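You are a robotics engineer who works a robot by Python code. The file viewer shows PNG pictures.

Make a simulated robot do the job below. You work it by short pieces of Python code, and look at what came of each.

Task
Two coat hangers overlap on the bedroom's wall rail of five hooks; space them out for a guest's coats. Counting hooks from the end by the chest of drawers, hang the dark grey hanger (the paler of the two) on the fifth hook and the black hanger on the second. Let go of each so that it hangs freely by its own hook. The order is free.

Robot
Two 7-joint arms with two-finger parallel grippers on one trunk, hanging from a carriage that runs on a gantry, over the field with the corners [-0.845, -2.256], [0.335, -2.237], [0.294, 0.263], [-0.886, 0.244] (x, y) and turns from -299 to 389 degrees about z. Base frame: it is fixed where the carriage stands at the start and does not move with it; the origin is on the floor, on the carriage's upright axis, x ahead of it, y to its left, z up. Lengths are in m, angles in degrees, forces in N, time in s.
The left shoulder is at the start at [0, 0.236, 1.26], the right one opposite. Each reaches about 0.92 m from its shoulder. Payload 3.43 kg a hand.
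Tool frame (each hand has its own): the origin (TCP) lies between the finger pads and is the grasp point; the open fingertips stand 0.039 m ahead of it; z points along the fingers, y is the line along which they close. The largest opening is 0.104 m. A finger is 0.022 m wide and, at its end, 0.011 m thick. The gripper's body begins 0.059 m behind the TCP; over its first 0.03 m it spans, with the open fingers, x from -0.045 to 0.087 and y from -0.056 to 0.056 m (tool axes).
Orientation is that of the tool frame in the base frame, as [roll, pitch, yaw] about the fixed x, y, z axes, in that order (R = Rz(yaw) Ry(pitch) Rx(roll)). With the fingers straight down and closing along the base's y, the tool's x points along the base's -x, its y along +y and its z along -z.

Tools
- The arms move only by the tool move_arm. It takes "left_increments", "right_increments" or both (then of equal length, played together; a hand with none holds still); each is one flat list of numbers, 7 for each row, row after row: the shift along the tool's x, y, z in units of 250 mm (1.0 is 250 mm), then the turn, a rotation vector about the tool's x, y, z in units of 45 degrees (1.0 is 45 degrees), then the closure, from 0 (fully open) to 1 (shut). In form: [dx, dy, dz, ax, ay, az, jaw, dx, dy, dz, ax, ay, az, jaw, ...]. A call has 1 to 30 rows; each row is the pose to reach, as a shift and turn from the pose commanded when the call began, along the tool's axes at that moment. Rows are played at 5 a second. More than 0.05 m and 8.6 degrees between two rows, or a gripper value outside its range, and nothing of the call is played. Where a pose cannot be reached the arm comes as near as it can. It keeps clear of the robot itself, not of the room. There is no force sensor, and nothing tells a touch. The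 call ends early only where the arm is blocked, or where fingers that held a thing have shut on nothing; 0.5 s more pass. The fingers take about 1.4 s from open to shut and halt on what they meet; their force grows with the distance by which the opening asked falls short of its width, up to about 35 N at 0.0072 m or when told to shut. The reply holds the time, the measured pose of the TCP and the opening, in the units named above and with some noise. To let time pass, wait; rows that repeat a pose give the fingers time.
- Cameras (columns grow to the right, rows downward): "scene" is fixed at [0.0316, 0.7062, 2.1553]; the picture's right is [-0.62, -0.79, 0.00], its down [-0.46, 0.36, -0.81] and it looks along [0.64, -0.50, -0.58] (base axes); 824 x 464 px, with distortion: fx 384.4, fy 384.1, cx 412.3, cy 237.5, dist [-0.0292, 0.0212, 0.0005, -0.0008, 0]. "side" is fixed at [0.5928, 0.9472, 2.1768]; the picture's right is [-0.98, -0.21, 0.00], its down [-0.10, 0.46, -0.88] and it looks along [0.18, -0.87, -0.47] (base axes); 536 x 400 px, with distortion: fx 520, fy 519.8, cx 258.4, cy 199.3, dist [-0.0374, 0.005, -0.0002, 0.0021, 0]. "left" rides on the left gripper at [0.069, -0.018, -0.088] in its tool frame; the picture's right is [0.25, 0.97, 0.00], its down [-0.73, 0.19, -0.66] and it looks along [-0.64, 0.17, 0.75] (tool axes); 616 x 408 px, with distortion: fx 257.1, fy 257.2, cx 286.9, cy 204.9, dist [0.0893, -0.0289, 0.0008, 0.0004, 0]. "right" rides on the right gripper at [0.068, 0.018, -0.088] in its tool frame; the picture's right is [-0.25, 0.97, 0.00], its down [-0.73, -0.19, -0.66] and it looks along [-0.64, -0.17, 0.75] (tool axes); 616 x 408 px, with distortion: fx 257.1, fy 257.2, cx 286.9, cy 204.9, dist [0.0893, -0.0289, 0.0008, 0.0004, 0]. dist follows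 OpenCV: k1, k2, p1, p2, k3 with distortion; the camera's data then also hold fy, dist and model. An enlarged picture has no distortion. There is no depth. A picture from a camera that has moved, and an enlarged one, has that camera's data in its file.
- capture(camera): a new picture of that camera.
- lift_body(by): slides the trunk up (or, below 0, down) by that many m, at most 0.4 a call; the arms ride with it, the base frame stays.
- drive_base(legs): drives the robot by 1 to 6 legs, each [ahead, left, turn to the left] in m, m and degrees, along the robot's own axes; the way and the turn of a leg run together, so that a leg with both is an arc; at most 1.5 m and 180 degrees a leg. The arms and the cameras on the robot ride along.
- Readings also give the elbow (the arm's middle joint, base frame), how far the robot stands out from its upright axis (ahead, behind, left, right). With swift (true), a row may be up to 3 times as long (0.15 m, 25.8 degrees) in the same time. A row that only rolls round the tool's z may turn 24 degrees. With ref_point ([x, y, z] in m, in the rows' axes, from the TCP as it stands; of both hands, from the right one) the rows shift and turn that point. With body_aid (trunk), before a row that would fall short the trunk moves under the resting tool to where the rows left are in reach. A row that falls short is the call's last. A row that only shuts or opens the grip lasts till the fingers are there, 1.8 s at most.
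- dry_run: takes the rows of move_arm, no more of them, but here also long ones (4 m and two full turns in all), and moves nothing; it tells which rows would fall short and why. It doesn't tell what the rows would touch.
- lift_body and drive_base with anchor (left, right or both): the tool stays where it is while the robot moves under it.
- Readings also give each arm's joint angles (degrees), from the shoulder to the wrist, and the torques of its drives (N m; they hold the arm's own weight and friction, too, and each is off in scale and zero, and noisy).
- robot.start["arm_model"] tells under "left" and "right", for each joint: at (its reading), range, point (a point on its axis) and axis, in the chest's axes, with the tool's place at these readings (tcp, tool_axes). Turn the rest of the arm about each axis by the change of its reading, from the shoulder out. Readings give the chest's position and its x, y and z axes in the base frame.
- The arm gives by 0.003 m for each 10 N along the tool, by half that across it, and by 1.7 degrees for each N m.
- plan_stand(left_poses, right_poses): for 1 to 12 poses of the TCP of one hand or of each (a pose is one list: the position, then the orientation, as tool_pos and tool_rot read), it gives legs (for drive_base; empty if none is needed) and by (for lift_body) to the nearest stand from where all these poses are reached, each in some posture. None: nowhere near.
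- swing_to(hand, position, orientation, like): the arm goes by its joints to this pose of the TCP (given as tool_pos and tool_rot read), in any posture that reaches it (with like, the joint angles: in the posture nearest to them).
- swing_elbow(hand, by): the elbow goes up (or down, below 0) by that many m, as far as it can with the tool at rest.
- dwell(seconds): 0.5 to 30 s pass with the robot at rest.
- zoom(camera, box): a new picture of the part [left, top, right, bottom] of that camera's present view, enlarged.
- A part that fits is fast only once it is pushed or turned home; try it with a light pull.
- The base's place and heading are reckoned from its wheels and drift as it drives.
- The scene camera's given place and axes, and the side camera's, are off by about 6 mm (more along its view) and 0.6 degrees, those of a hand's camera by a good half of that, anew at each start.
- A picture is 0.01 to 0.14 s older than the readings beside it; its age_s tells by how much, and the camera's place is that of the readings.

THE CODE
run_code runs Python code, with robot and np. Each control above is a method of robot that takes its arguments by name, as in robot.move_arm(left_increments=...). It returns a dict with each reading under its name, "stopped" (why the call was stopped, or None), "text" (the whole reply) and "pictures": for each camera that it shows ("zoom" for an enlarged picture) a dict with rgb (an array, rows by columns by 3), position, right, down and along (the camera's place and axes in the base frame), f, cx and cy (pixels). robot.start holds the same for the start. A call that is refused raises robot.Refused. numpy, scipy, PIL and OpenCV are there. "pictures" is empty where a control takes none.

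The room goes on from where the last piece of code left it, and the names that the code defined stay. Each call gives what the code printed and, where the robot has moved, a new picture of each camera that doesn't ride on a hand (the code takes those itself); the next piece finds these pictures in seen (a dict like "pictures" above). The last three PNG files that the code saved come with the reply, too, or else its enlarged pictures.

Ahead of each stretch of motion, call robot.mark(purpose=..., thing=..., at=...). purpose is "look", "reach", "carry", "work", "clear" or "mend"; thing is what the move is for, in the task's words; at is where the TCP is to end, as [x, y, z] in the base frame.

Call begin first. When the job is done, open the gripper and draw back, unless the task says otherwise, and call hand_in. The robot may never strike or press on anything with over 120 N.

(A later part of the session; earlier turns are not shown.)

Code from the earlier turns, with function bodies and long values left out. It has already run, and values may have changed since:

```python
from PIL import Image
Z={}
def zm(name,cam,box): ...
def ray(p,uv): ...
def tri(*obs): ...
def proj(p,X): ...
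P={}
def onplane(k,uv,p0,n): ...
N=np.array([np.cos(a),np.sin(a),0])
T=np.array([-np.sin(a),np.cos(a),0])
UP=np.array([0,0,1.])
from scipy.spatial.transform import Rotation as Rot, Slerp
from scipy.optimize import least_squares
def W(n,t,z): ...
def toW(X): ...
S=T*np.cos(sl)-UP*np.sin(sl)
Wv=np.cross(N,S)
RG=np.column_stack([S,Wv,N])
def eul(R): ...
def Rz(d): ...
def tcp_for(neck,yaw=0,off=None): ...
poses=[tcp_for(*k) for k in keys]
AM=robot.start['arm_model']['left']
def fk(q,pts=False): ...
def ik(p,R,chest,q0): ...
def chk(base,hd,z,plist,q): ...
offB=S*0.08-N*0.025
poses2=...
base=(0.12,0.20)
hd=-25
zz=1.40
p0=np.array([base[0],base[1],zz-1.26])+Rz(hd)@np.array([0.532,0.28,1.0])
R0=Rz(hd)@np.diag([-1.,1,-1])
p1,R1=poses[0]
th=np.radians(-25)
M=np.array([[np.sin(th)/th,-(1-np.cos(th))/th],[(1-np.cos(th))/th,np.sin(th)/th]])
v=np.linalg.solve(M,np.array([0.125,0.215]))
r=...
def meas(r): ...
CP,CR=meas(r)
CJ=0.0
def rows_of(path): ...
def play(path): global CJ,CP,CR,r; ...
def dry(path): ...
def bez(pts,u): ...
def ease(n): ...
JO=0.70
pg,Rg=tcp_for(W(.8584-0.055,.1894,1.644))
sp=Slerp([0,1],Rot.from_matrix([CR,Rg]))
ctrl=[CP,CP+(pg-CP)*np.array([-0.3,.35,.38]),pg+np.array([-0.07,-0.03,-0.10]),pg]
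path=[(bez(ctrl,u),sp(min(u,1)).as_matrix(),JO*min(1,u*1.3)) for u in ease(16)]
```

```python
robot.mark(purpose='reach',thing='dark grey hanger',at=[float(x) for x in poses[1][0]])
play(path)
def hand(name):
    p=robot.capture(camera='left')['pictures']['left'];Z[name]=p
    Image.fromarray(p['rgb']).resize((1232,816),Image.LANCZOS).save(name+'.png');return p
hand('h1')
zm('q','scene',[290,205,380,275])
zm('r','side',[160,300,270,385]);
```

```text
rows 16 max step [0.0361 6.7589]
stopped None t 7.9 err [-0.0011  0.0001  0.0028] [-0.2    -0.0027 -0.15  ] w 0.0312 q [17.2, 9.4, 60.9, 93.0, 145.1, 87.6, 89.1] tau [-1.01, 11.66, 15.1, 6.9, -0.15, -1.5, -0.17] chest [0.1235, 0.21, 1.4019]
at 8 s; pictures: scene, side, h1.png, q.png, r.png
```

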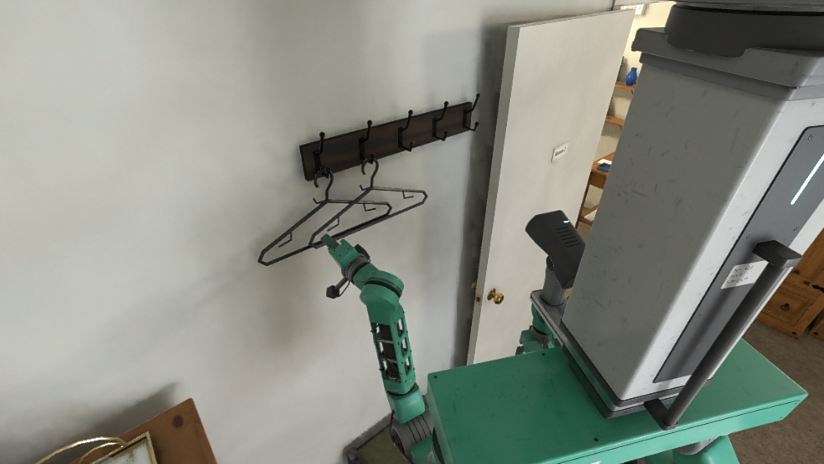

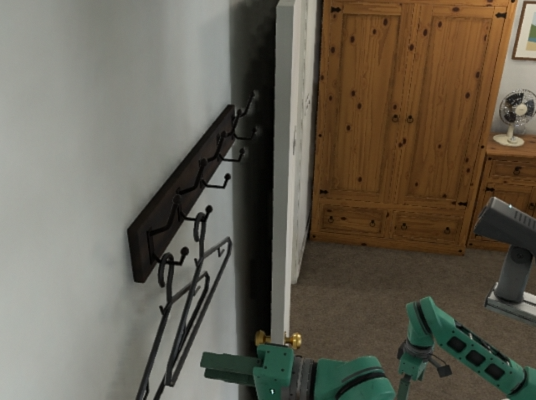

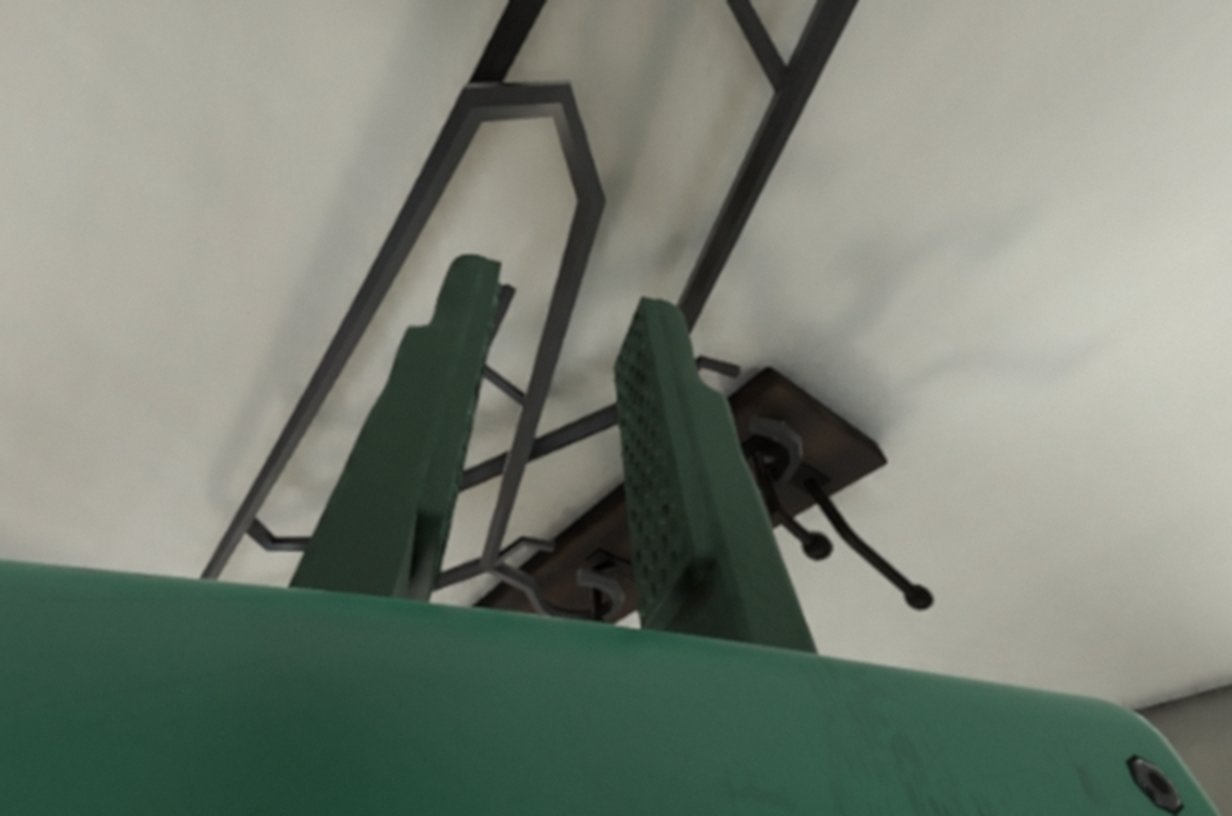

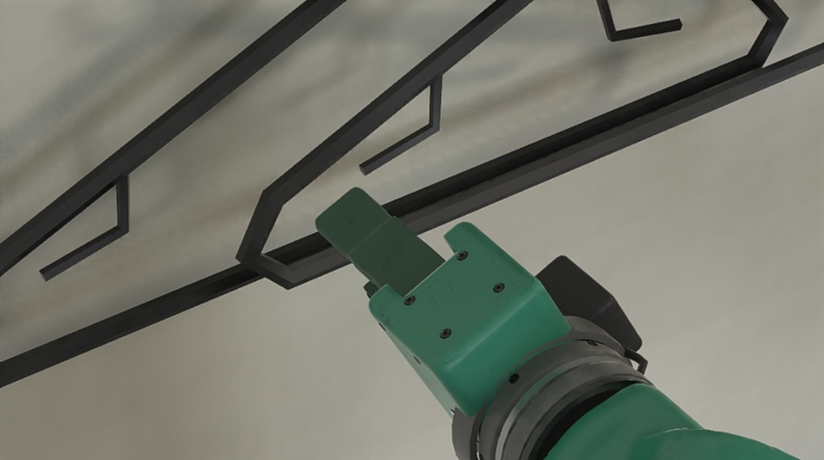

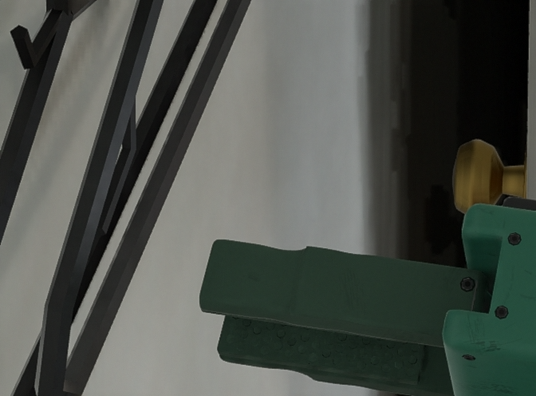

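```python
import cv2
mp,mR=meas(r)
for k,o in {'s1':[('q',(462,255)),('r',(514,239))],'s2':[('q',(410,300)),('r',(501,312))],'t1':[('q',(357,184)),('r',(215,238))],'t2':[('q',(312,222)),('r',(198,304))]}.items():
    X,e=tri(*o);print(k,toW(X),mR.T@(X-mp),np.round(e,4))
def hproj(p,X):
    Rc=np.array([p['right'],p['down'],p['along']]);v=Rc@(np.array(X)-p['position'])
    K=np.array([[p['f'],0,p['cx']],[0,p['fy'],p['cy']],[0,0,1]])
    return cv2.projectPoints(v[None],np.zeros(3),np.zeros(3),K,np.array(p['dist']))[0].ravel()
def hp(t,z,neck=None): return (P['gneck'] if neck is None else neck)+T*t+UP*z
feat=[(hp(.193,-.078),(592,200)),(hp(.207,-.1003),(562,99)),(hp(.1906,-.1198),(472,102)),(hp(0,0),(490,563)),(hp(.1514,-.082),(507,288)),(P['lo1'],(817,546)),(P['up1'],(919,597)),(P['bpeg'],(738,371)),(P['gpeg'],(552,546))]
for X,uv in feat: print(hproj(Z['h1'],X)*2+.5,uv)
s=least_squares(lambda d:np.concatenate([hproj(Z['h1'],X+d)*2+.5-uv for X,uv in feat]),np.zeros(3));print('offset robot-fixed',toW(s.x),mR.T@s.x,np.round(s.fun,1))
for x,y in [(.011,-.0156),(.011,.0156),(-.011,.0156)]: print(hproj(Z['h1'],mp+mR@np.array([x,y,.039]))*2+.5)
```

```text
s1 [0.7013 0.3791 1.6256] [-0.0096  0.0513 -0.074 ] [0.0004 0.0004]
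s2 [0.7014 0.4012 1.6162] [ 0.0144  0.051  -0.0739] [0.0004 0.0004]
t1 [0.8047 0.3683 1.5961] [-0.0082  0.0199  0.0294] [0.0001 0.0001]
t2 [0.8048 0.3891 1.5871] [0.0145 0.0195 0.0295] [0.0003 0.0003]
[581.3816 177.546 ] (592, 200)
[548.1123  82.0867] (562, 99)
[457.1658  87.6176] (472, 102)
[485.3642 548.7577] (490, 563)
[501.2931 270.8037] (507, 288)
[810.7521 530.7077] (817, 546)
[912.2102 583.0271] (919, 597)
[729.7866 358.6998] (738, 371)
[549.7288 531.5812] (552, 546)
offset robot-fixed [-0.0058 -0.0007  0.0045] [-0.0024  0.0039 -0.0058] [-0.3 -4.9 -2.7  1.8 -4.7  4.4  0.2 -2.   2.6 -0.8  3.1 -0.7  2.5 -0.6
  0.8  1.8  3.3 -1.9]
[526.8974 242.1643]
[643.6577 271.2155]
[617.9162 339.9802]
at 8 s; pictures: none, as the robot has not moved
```

```python
def adj(p,x):
    q=dict(p);Rr=Rot.from_rotvec(x[3:6]).as_matrix()
    q['position']=p['position']+x[:3]
    for k in ['right','down','along']: q[k]=Rr@p[k]
    return q
s=least_squares(lambda x:np.concatenate([hproj(adj(Z['h1'],x),X)*2+.5-uv for X,uv in feat]),np.zeros(6))
print(toW(s.x[:3]),np.degrees(s.x[3:]),np.round(s.fun,1));H=adj(Z['h1'],s.x)
def hray(p,uv2):
    K=np.array([[p['f'],0,p['cx']],[0,p['fy'],p['cy']],[0,0,1]])
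    u=cv2.undistortPoints(((np.array(uv2,float)-.5)/2).reshape(1,1,2),K,np.array(p['dist'])).ravel()
    d=p['along']+p['right']*u[0]+p['down']*u[1];return p['position'],d/np.linalg.norm(d)
def sw(X,neck=None):
    d=X-(P['gneck'] if neck is None else neck);return np.array([d@S,d@Wv,X@N])
for uv in [(500,262),(641,297),(614,367)]:
    o,d=hray(H,uv);X=o+d*(0.8047-o@N)/(d@N);print(uv,sw(X))
for uv in [(198,304),(200,312),(216,350),(218,359),(226,313)]:
    print(uv,sw(onplane('r',uv,P['gneck']+S*0.2065,S)))
print('tcp',sw(mp),'cmd',sw(CP))
zm('s','side',[195,340,275,400]);zm('t','left',[200,30,380,230]);
```

```text
[ 0.006  -0.0014 -0.0059] [-0.4716 -0.273   0.4652] [ 1.3 -5.1 -0.2  1.  -2.9  2.9 -2.4 -0.2  2.9 -0.9  1.2  0.1 -1.2 -0.1
 -0.   2.7  1.3 -0.4]
(500, 262) [ 0.2054 -0.0232  0.8047]
(641, 297) [0.2054 0.0108 0.8047]
(614, 367) [0.1842 0.011  0.8047]
(198, 304) [0.2065 0.0207 0.805 ]
(200, 312) [0.2065 0.014  0.8054]
(216, 350) [ 0.2065 -0.0181  0.805 ]
(218, 359) [ 0.2065 -0.0263  0.8056]
(226, 313) [0.2065 0.0166 0.7961]
tcp [0.1922 0.0024 0.7753] cmd [ 0.1931 -0.0002  0.7764]
at 8 s; pictures: s.png, t.png
```

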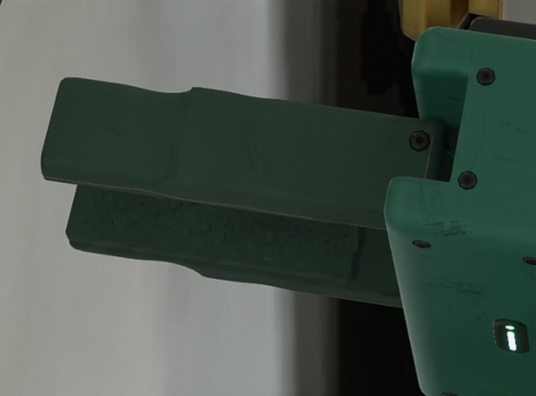

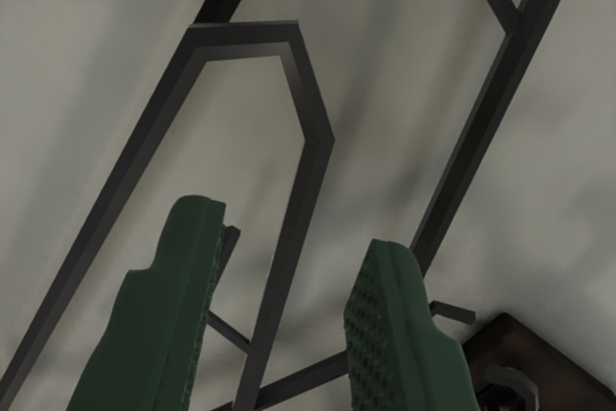

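```python
p0=CP.copy();lat=Wv*0.003-S*0.002
pgoal=p0+lat+N*0.066
robot.mark(purpose='reach',thing='dark grey hanger',at=[float(x) for x in pgoal])
path=[(p0+lat*a+N*b,RG,JO) for a,b in [(.5,.012),(1,.032),(1,.050),(1,.061),(1,.066)]]
play(path)
hand('h2')
zm('q2','scene',[290,210,360,260])
zm('r2','side',[145,335,225,395]);
```

```text
rows 5 max step [0.0201 0.    ]
stopped None t 9.3 err [ 0.0004 -0.0011  0.0013] [ 0.1014 -0.0912  0.0874] w 0.0312 q [18.5, 19.6, 55.6, 81.9, 149.1, 79.5, 92.6] tau [-0.93, 14.3, 16.01, 8.14, -0.25, -1.45, -0.07] chest [0.1235, 0.21, 1.4019]
at 9 s; pictures: scene, side, h2.png, q2.png, r2.png
```

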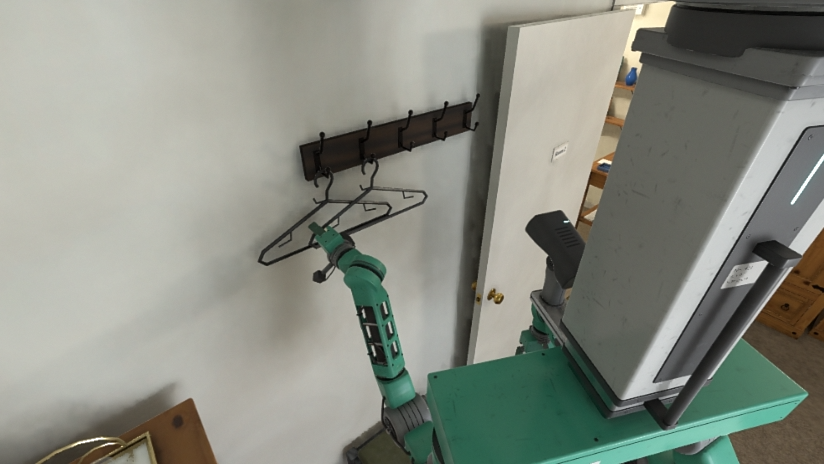

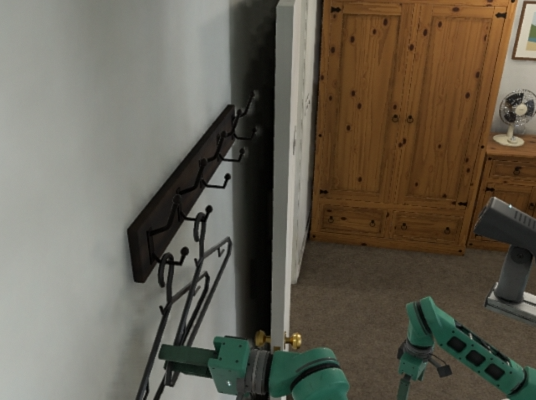

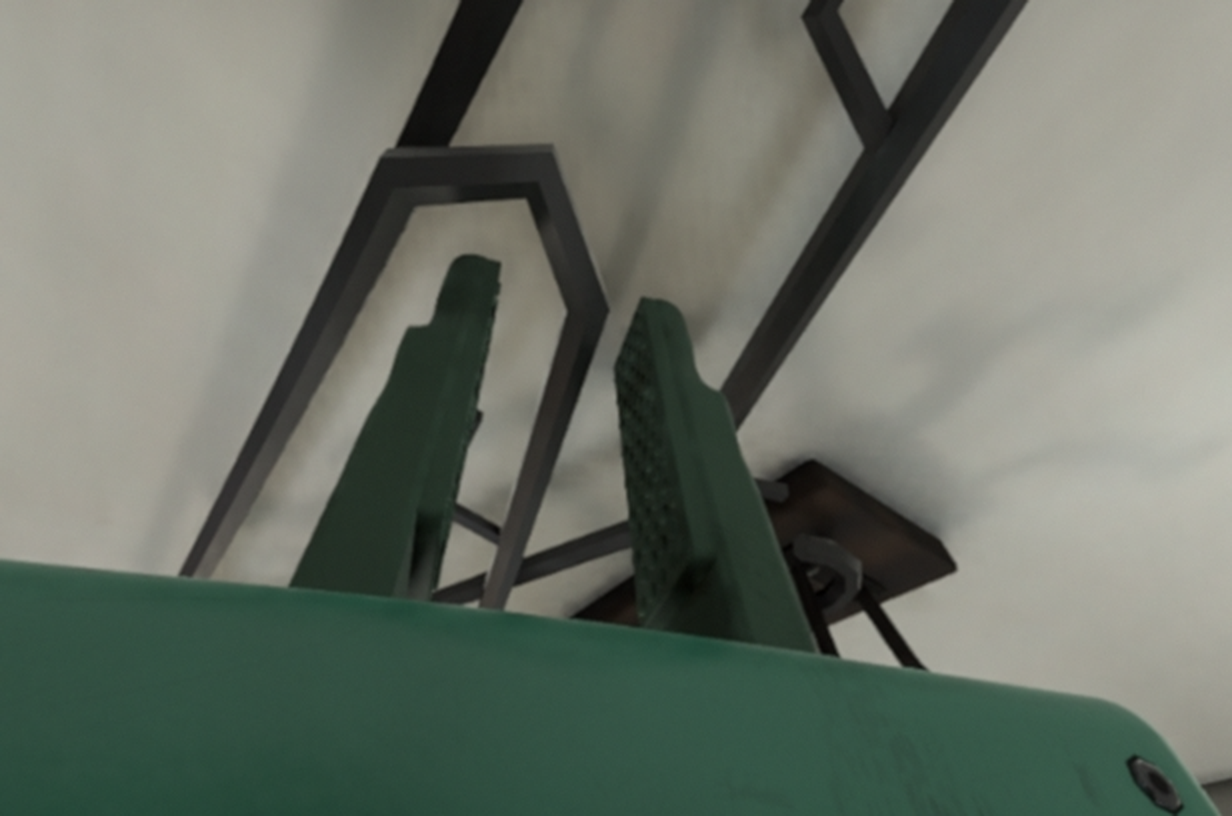

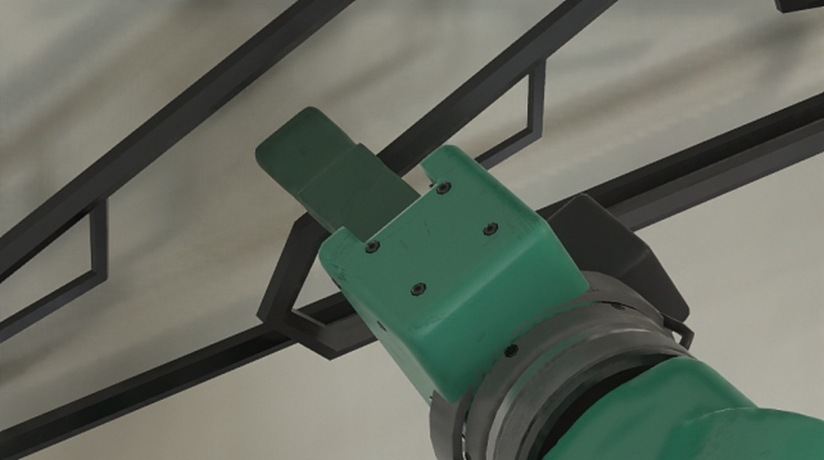

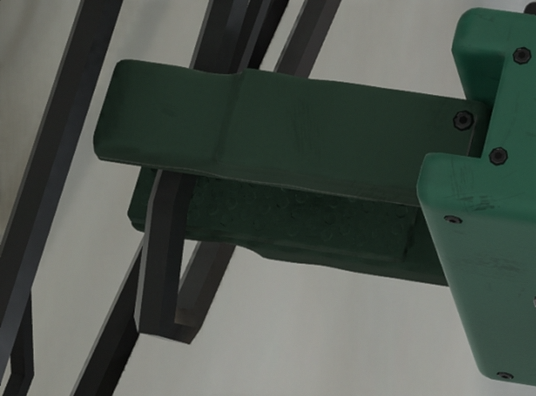

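```python
for k,o in {'s1':[('q2',(444,188)),('r2',(522,55))],'s2':[('q2',(373,246)),('r2',(499,156))],'t1':[('q2',(311,103)),('r2',(119,58))],'t2':[('q2',(251,153)),('r2',(92,148))]}.items():
    X,e=tri(*o);print(k,toW(X),sw(X),np.round(e,4))
play([(CP+Wv*0.001,RG,0.8),(CP+Wv*0.001,RG,1.0)])
hand('h3')
zm('c3','scene',[290,130,410,220])
zm('d3','side',[130,180,260,290]);
```

```text
s1 [0.7684 0.3782 1.628 ] [0.1812 0.0557 0.7684] [0.0001 0.0001]
s2 [0.7682 0.4007 1.6191] [0.2053 0.0558 0.7682] [0.0001 0.0001]
t1 [0.8719 0.3683 1.5988] [0.1829 0.0249 0.8719] [0.0004 0.0004]
t2 [0.8718 0.3889 1.5899] [0.2053 0.0244 0.8718] [0.0002 0.0002]
rows 2 max step [0.001 0.   ]
stopped None t 10.6 err [-0.0001  0.0002  0.0015] [0.1    0.0015 0.05  ] w 0.0102 q [18.6, 19.6, 55.7, 82.0, 149.1, 79.7, 92.5] tau [-1.17, 14.79, 16.37, 8.09, -0.12, -1.43, -0.11] chest [0.1235, 0.21, 1.4019]
at 11 s; pictures: scene, side, h3.png, c3.png, d3.png
```

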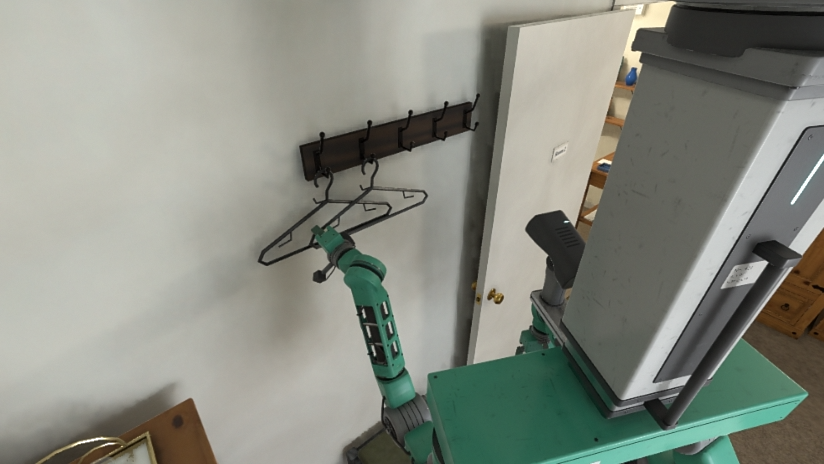

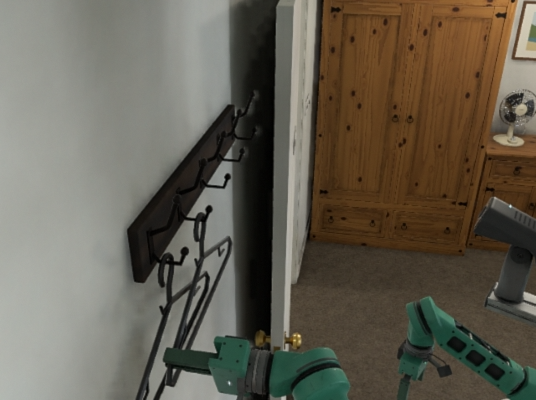

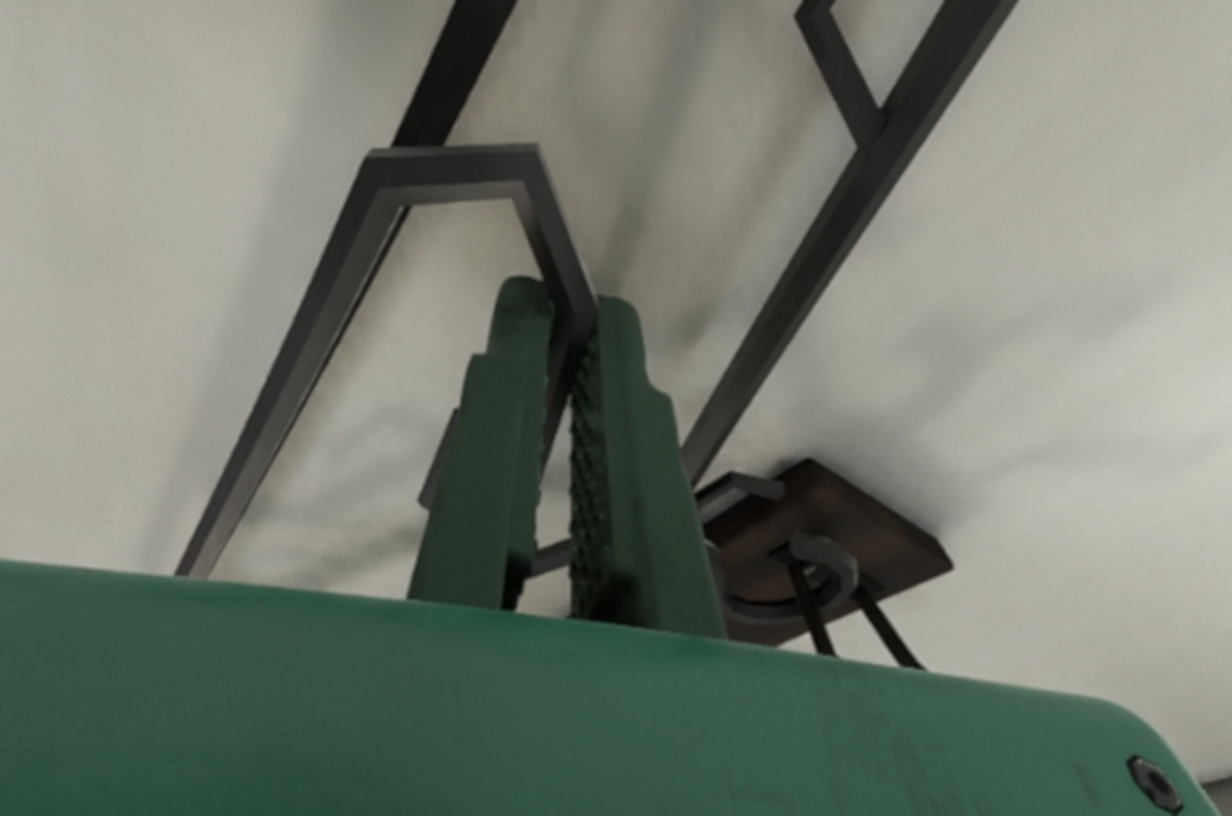

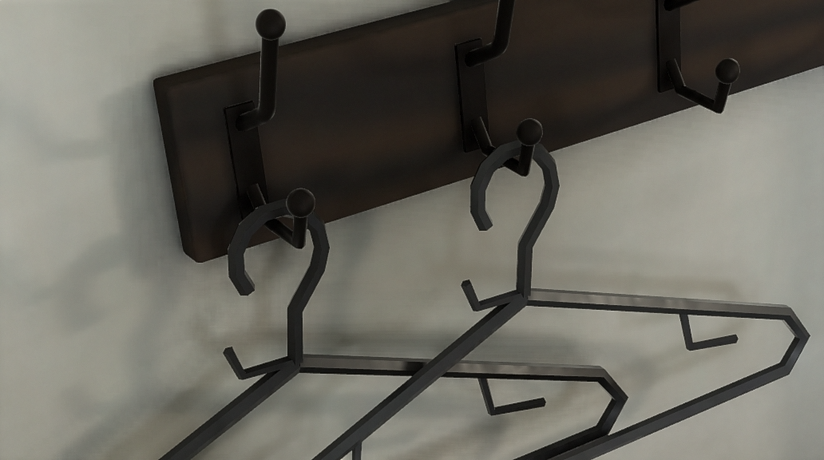

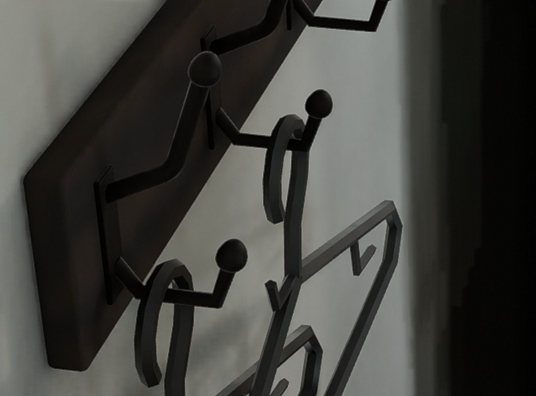

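```python
neck0=W(.8584,.189,1.6445);OFF=CP-neck0;print(sw(CP))
def hpz(n,t,z,yaw=0,j=1.0):
    p,R=tcp_for(W(n,t,z),yaw,OFF);return (p,R,j)
robot.mark(purpose='carry',thing='dark grey hanger',at=[float(x) for x in hpz(.871,-.2035,1.6445)[0]])
play([hpz(.8578,.1885,1.654),hpz(.856,.1878,1.668),hpz(.854,.187,1.677)])
hand('h4')
zm('c4','scene',[290,130,410,220])
zm('d4','side',[130,180,260,290]);
```

```text
[0.1911 0.0038 0.8424]
rows 3 max step [0.0141 0.    ]
stopped None t 11.8 err [0.0014 0.0008 0.0007] [ 0.2014 -0.0897  0.0873] w 0.0102 q [18.4, 24.7, 56.9, 78.3, 147.9, 83.0, 90.8] tau [-0.1, 16.02, 16.08, 7.57, 0.05, -1.46, 0.05] chest [0.1235, 0.21, 1.4019]
at 12 s; pictures: scene, side, h4.png, c4.png, d4.png
```

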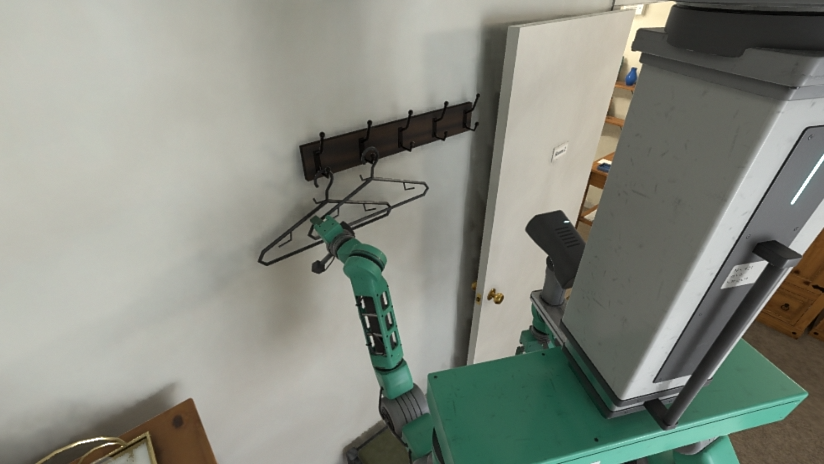

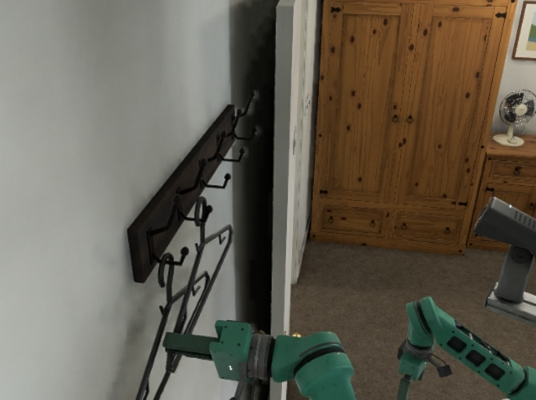

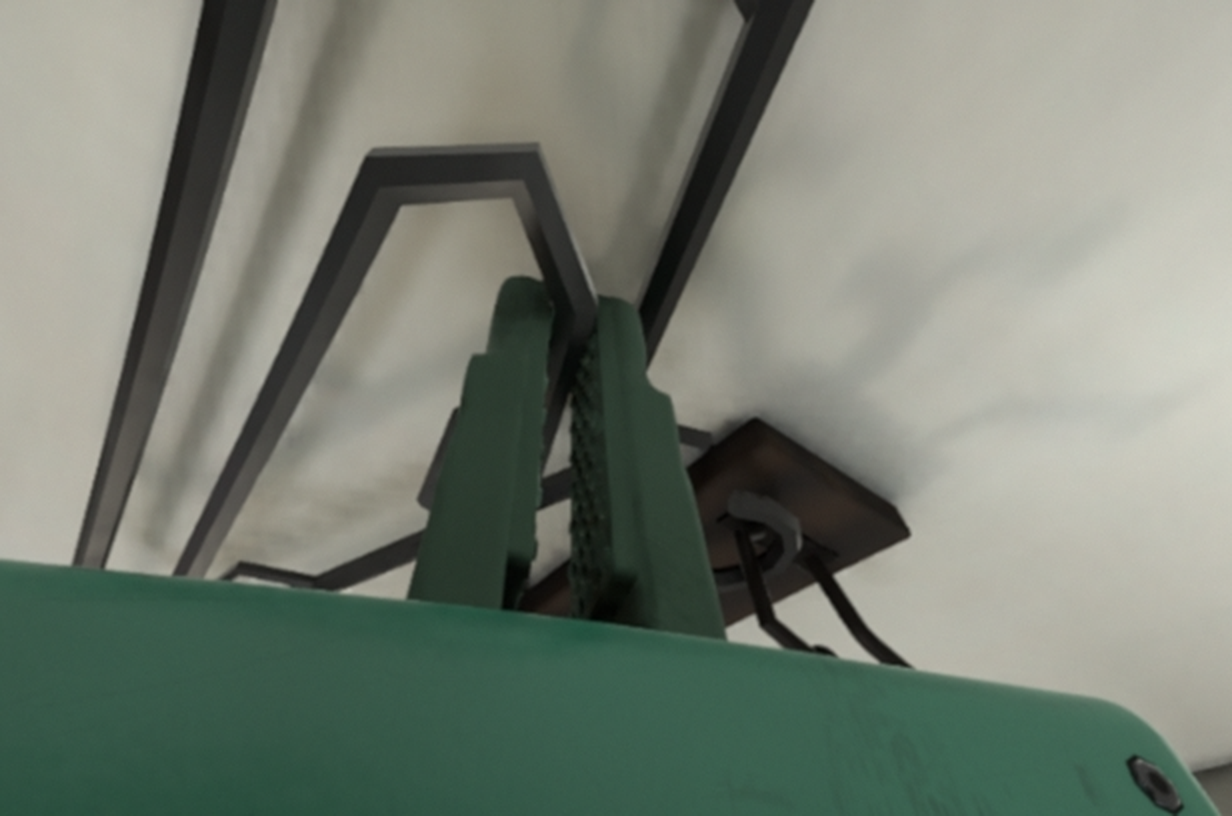

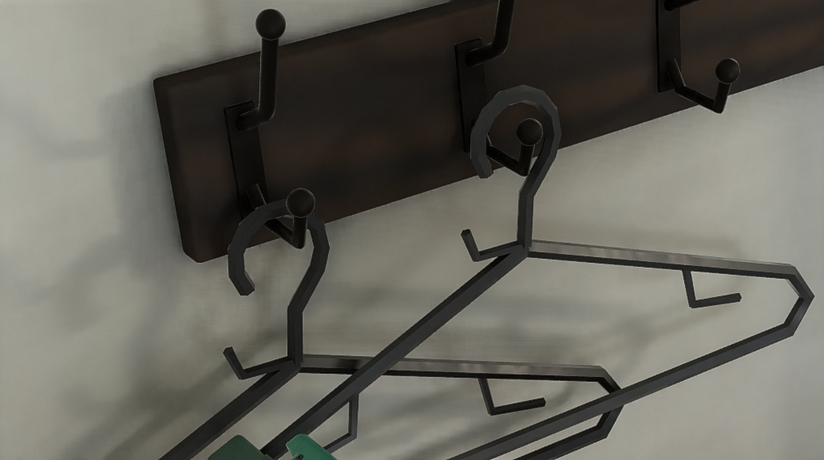

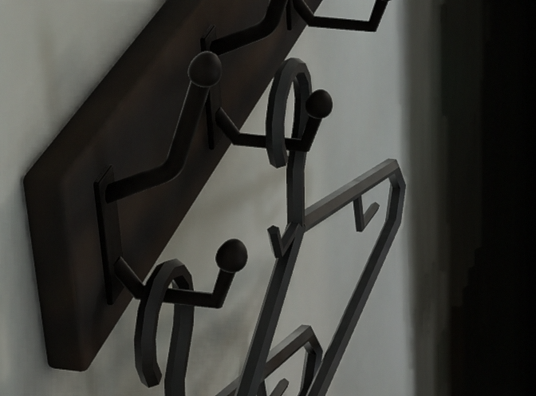

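```python
for k,o in {'neck':[('c4',(525,246)),('d4',(295,224))],'tip':[('c4',(486,175)),('d4',(279,163))],'R':[('c4',(808,296)),('d4',(402,184))],'peg':[('c4',(466,232)),('d4',(273,229))]}.items():
    X,e=tri(*o);print(k,toW(X),np.round(e,4))
print('ball r',13.5/Z['c']['f']*((P['lo2']-Z['c']['position'])@Z['c']['along']))
def dens(pl,ds=0.002):
    pl=np.array(pl,float);return np.vstack([np.linspace(a,b,max(2,int(np.linalg.norm(b-a)/ds)+1)) for a,b in zip(pl[:-1],pl[1:])])
ring=[(0,0),(-.0027,.0294),(-.0198,.0474),(-.0227,.0618),(-.0177,.076),(-.0043,.0849),(.0102,.085),(.0195,.0792),(.0241,.0686),(.024,.0565),(.021,.0474)]
body=[(0,0),(.193,-.078),(.207,-.1),(.1906,-.1198),(-.1906,-.1198),(-.207,-.1),(-.193,-.078),(0,0)]
HP=np.vstack([dens(ring),dens(body,.004),dens([(0,0),(.031,.002),(.036,.02)])]);HP=np.c_[np.zeros(len(HP)),HP]
HT=[.324,.1907,.0606,-.071,-.2026]
from scipy.spatial import cKDTree
rods=np.vstack([np.vstack([dens([(.893,t,1.734),(.8825,t,1.7233),(.8462,t,1.7233),(.8385,t,1.7476)]),dens([(.893,t,1.775),(.862,t,1.787),(.8436,t,1.8345)])]) for t in HT])
balls=np.array([(.8385,t,1.7476) for t in HT]);kr,kb=cKDTree(rods),cKDTree(balls)
def clr(n,t,z,yaw=0):
    X=HP@Rz(yaw).T+[n,t,z]
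    dn=X[:,0]-(0.798+0.08*np.maximum(0,-0.25-X[:,1]));dt=np.maximum(0,X[:,1]+0.25)
    door=np.where(dt>0,np.hypot(np.maximum(dn,0),dt),dn)
    return np.array([kr.query(X)[0].min()-.0085,kb.query(X)[0].min()-.0125,door.min()-.005,0.908-X[:,0].max()-.005])*1000
def clrpath(wp):
    wp=np.array(wp,float)
    for a,b in zip(wp[:-1],wp[1:]): print(b,np.round(np.min([clr(*x) for x in np.linspace(a,b,12)],0),1))
for n in [.865,.855,.85,.845,.84,.835,.83]:
    best=max((min(clr(n,t,z)[:2]),t,z) for t in np.arange(.18,.195,.001) for z in np.arange(1.66,1.70,.001));print(n,np.round(best,4))
wp=[(.854,.187,1.677,0),(.847,.1865,1.680,0),(.837,.187,1.683,0),(.822,.187,1.684,0),(.806,.183,1.684,0),(.796,.166,1.684,0.5),(.792,.132,1.684,1.5),(.792,.09,1.684,3),(.793,.048,1.684,5.5),(.795,.006,1.684,8),(.798,-.036,1.684,9.5),(.801,-.075,1.684,10),(.803,-.105,1.684,10),(.804,-.12,1.684,10)]
clrpath(wp)
for n in [.8,.804,.808,.812]: print(n,clr(n,-.2,1.684,10),clr(n,-.18,1.684,10),clr(n,-.2,1.684,7),clr(n,-.18,1.684,7))
path=[hpz(*w) for w in wp[1:]];dry(path+[hpz(.806,-.206,1.684,10),hpz(.87,-.204,1.67),hpz(.872,-.203,1.644)])
```

```text
neck [0.8551 0.188  1.6752] [0.0005 0.0005]
tip [0.8541 0.2097 1.7234] [0.0004 0.0004]
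R [ 0.8518 -0.0153  1.5775] [0.0003 0.0003]
peg [0.8541 0.2246 1.6954] [0.0005 0.0005]
ball r 0.00695004557079053
0.865 [14.0159  0.19    1.663 ]
0.855 [8.487 0.187 1.676]
0.85 [7.1661 0.185  1.68  ]
0.845 [6.3526 0.185  1.681 ]
0.84 [6.4236 0.186  1.682 ]
0.835 [8.0352 0.187  1.683 ]
0.83 [10.4866  0.188   1.684 ]
[0.847  0.1865 1.68   0.    ] [  6.1   6.8 229.7  49. ]
[0.837 0.187 1.683 0.   ] [  5.5   6.6 228.3  56. ]
[0.822 0.187 1.684 0.   ] [  6.8   7.9 226.2  66. ]
[0.806 0.183 1.684 0.   ] [ 17.7  13.7 221.1  81. ]
[0.796 0.166 1.684 0.5  ] [ 27.9  23.9 204.   97. ]
[0.792 0.132 1.684 1.5  ] [ 34.2  30.2 170.1 105.2]
[0.792 0.09  1.684 3.   ] [ 37.3  33.3 128.4 100.2]
[0.793 0.048 1.684 5.5  ] [36.5 32.5 88.1 90.2]
[0.795 0.006 1.684 8.   ] [39.1 35.1 52.2 79.2]
[ 0.798 -0.036  1.684  9.5  ] [30.4 26.4 30.6 70.8]
[ 0.801 -0.075  1.684 10.   ] [27.2 23.2 28.4 66.1]
[ 0.803 -0.105  1.684 10.   ] [31.8 27.8 25.1 64.1]
[ 0.804 -0.12   1.684 10.   ] [32.5 28.5 23.5 63.1]
0.8 [30.8679 26.8679  5.6714 67.0548] [26.1059 22.1059  9.2189 67.0548] [31.8852 27.8852  3.1156 77.773 ] [27.2789 23.2789  5.5621 77.773 ]
0.804 [27.3663 23.3663  9.5913 63.0548] [22.1121 18.1121 13.0969 63.0548] [28.3647 24.3647  7.0661 73.773 ] [23.2847 19.2847  9.5609 73.773 ]
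0.808 [23.98   19.98   13.5455 59.0548] [18.1202 14.1202 17.0069 59.0548] [24.9522 20.9522 11.0197 69.773 ] [19.292  15.292  13.5133 69.773 ]
0.812 [20.749  16.749  17.4795 55.0548] [14.1312 10.1312 20.9444 55.0548] [21.6843 17.6843 14.9918 65.773 ] [15.3018 11.3018 17.4472 65.773 ]
rows 16 max step [ 0.0962 10.    ]
every row is in reach
at 12 s; pictures: scene, side
```

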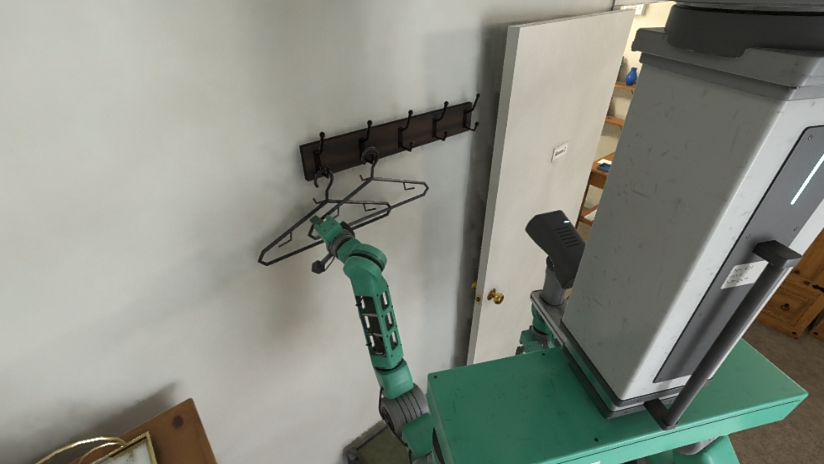

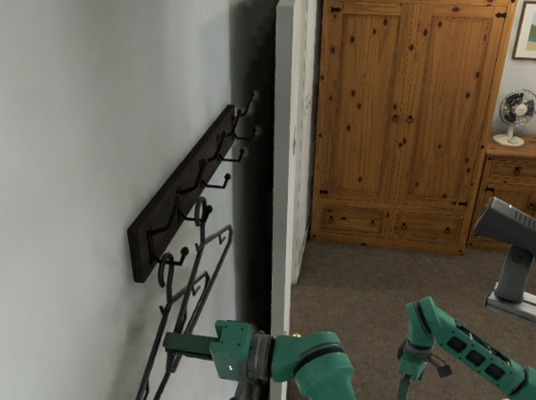

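```python
OFF=CP-W(.8548,.188,1.6755)
path=[hpz(*w) for w in wp[1:]]
robot.mark(purpose='carry',thing='dark grey hanger',at=[float(x) for x in hpz(.871,-.2035,1.6445)[0]])
play(path)
hand('h5')
zm('c5','scene',[405,90,510,165])
zm('d5','side',[200,105,300,205]);
```

```text
rows 13 max step [0.044 2.5  ]
stopped None t 15.0 err [0.0009 0.0006 0.0001] [-0.2777 -0.1466 -0.3123] w 0.0102 q [-25.9, 44.0, 45.8, 56.8, 87.9, 89.2, 116.1] tau [-0.79, 20.04, 16.52, 8.72, -0.84, -1.53, -0.09] chest [0.1235, 0.21, 1.4019]
at 15 s; pictures: scene, side, h5.png, c5.png, d5.png
```

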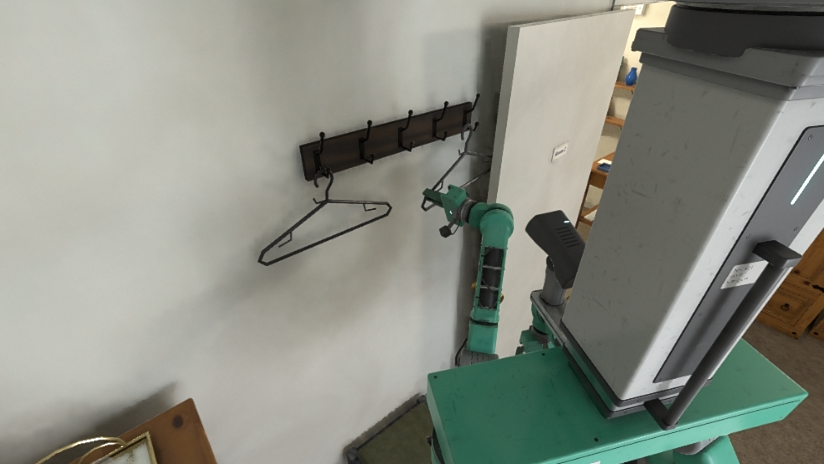

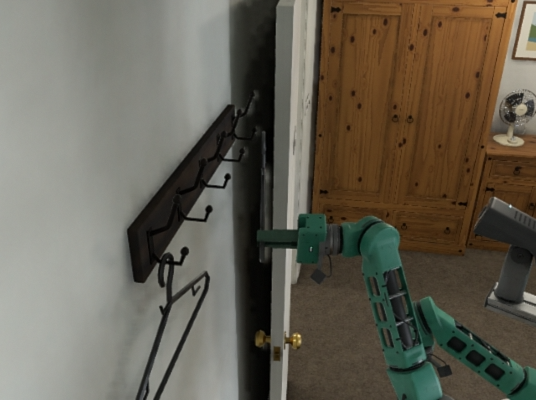

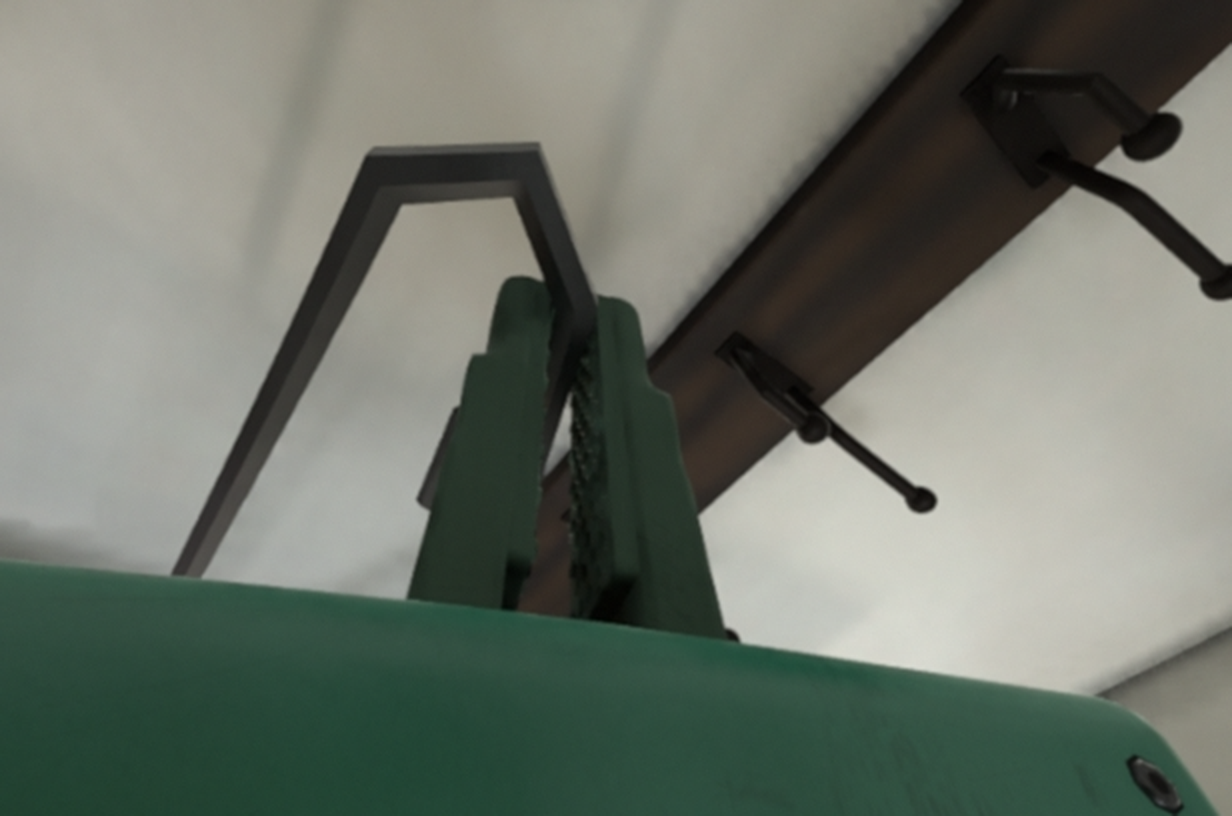

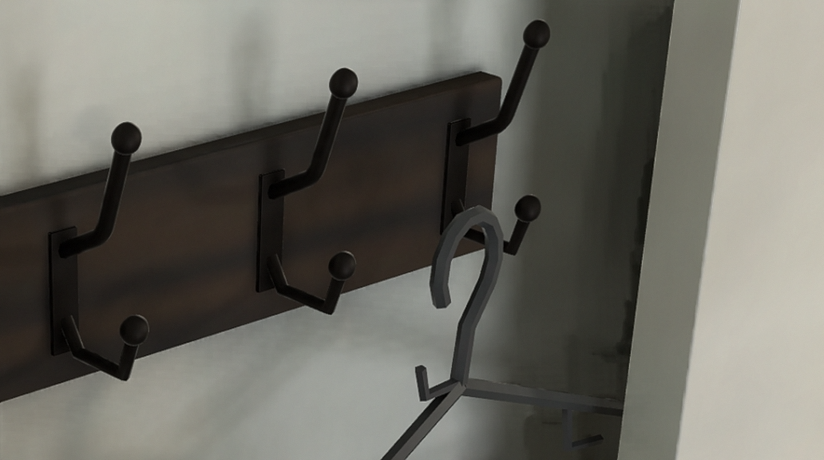

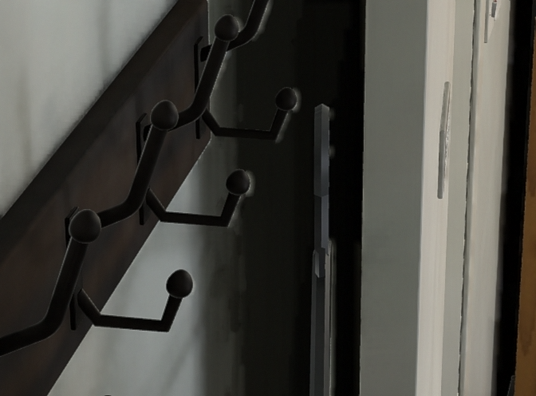

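```python
nk=W(.804,-.12,1.684)
for k,o,m in [('neck',[('c5',(459,384)),('d5',(321,252))],(0,0)),('tip',[('c5',(441,304)),('d5',(321,193))],(.0217,.0482)),('peg',[('c5',(421,369)),('d5',(319,253))],(.0366,.0202))]:
    X,e=tri(*o);print(k,toW(X),np.round(e,4),toW(X-(nk+Rz(10)@(T*m[0]+UP*m[1]))))
X,e=tri(('c5',(528,208)),('d5',(287,99)));print(toW(X),e)
print('door back edge',toW(onplane('d5',(361,250),W(0,-.252,0),T)),toW(onplane('c5',(622,420),W(.798,0,0),N)))
wp2=[(.804,-.12,1.684,10),(.806,-.14,1.684,10),(.808,-.17,1.684,10),(.811,-.193,1.684,10),(.816,-.203,1.684,9.5),(.823,-.205,1.684,8)]
clrpath(wp2)
```

```text
neck [ 0.802  -0.1223  1.6851] [0.0012 0.0012] [-0.002  -0.0023  0.0011]
tip [ 0.7981 -0.1001  1.7326] [0. 0.] [-0.0021 -0.0015  0.0004]
peg [ 0.7969 -0.088   1.7021] [0.0005 0.0005] [-0.0007 -0.0041 -0.0021]
[ 0.8379 -0.2021  1.7478] [0.0003120109346504554, 0.0003120109346500306]
door back edge [ 0.7998 -0.252   1.6301] [ 0.798  -0.2506  1.63  ]
[ 0.806 -0.14   1.684 10.   ] [37.7 33.7 22.  61.1]
[ 0.808 -0.17   1.684 10.   ] [20.  16.  18.8 59.1]
[ 0.811 -0.193  1.684 10.   ] [16.5 12.5 17.7 56.1]
[ 0.816 -0.203  1.684  9.5  ] [18.  14.  17.7 52.8]
[ 0.823 -0.205  1.684  8.   ] [16.1 13.1 20.5 51.2]
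at 15 s; pictures: none, as the robot has not moved
```

```python
COR=W(.002,.002,0)
def hpz(n,t,z,yaw=0,j=1.0):
    p,R=tcp_for(W(n,t,z),yaw,OFF);return (p+COR,R,j)
wp2=[(.802,-.122,1.684,10),(.806,-.14,1.684,10),(.808,-.168,1.684,10),(.811,-.191,1.684,10),(.815,-.202,1.684,9.3),(.822,-.2052,1.684,7.8),(.830,-.2058,1.684,6),(.838,-.2066,1.6825,4.3),(.847,-.2075,1.6805,2.7),(.856,-.2062,1.675,1.3),(.865,-.2045,1.665,.4),(.870,-.2038,1.655,0),(.871,-.2037,1.650,0)]
clrpath(wp2)
play([hpz(*w) for w in wp2[1:]])
zm('c6','scene',[425,100,510,165])
zm('d6','side',[205,110,285,190])
zm('e6','side',[180,120,300,280]);
```

```text
[ 0.806 -0.14   1.684 10.   ] [40.5 36.5 21.2 61.1]
[ 0.808 -0.168  1.684 10.   ] [20.8 16.8 19.1 59.1]
[ 0.811 -0.191  1.684 10.   ] [16.3 12.3 18.  56.1]
[ 0.815 -0.202  1.684  9.3  ] [17.2 13.2 18.  54.5]
[ 0.822  -0.2052  1.684   7.8   ] [17.1 13.8 19.5 52.9]
[ 0.83   -0.2058  1.684   6.    ] [10.7 10.6 24.9 51.4]
[ 0.838  -0.2066  1.6825  4.3   ] [ 6.4  7.4 31.4 49.5]
[ 0.847  -0.2075  1.6805  2.7   ] [ 5.6  6.7 37.5 46.2]
[ 0.856  -0.2062  1.675   1.3   ] [ 6.3  7.1 40.6 42.3]
[ 0.865  -0.2045  1.665   0.4   ] [ 8.9  8.9 44.6 36.6]
[ 0.87   -0.2038  1.655   0.    ] [ 8.2 14.1 50.5 33. ]
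[ 0.871  -0.2037  1.65    0.    ] [ 3.2 19.9 54.1 32. ]
rows 12 max step [0.0281 1.8   ]
stopped None t 17.9 err [-0.001   0.0009  0.0017] [ 0.3028 -0.181   0.1244] w 0.0102 q [-21.0, 59.5, 30.9, 42.0, 102.4, 70.2, 131.2] tau [-0.33, 23.24, 19.27, 10.46, -0.83, -1.57, -0.04] chest [0.1235, 0.21, 1.4019]
at 18 s; pictures: scene, side, c6.png, d6.png, e6.png
```

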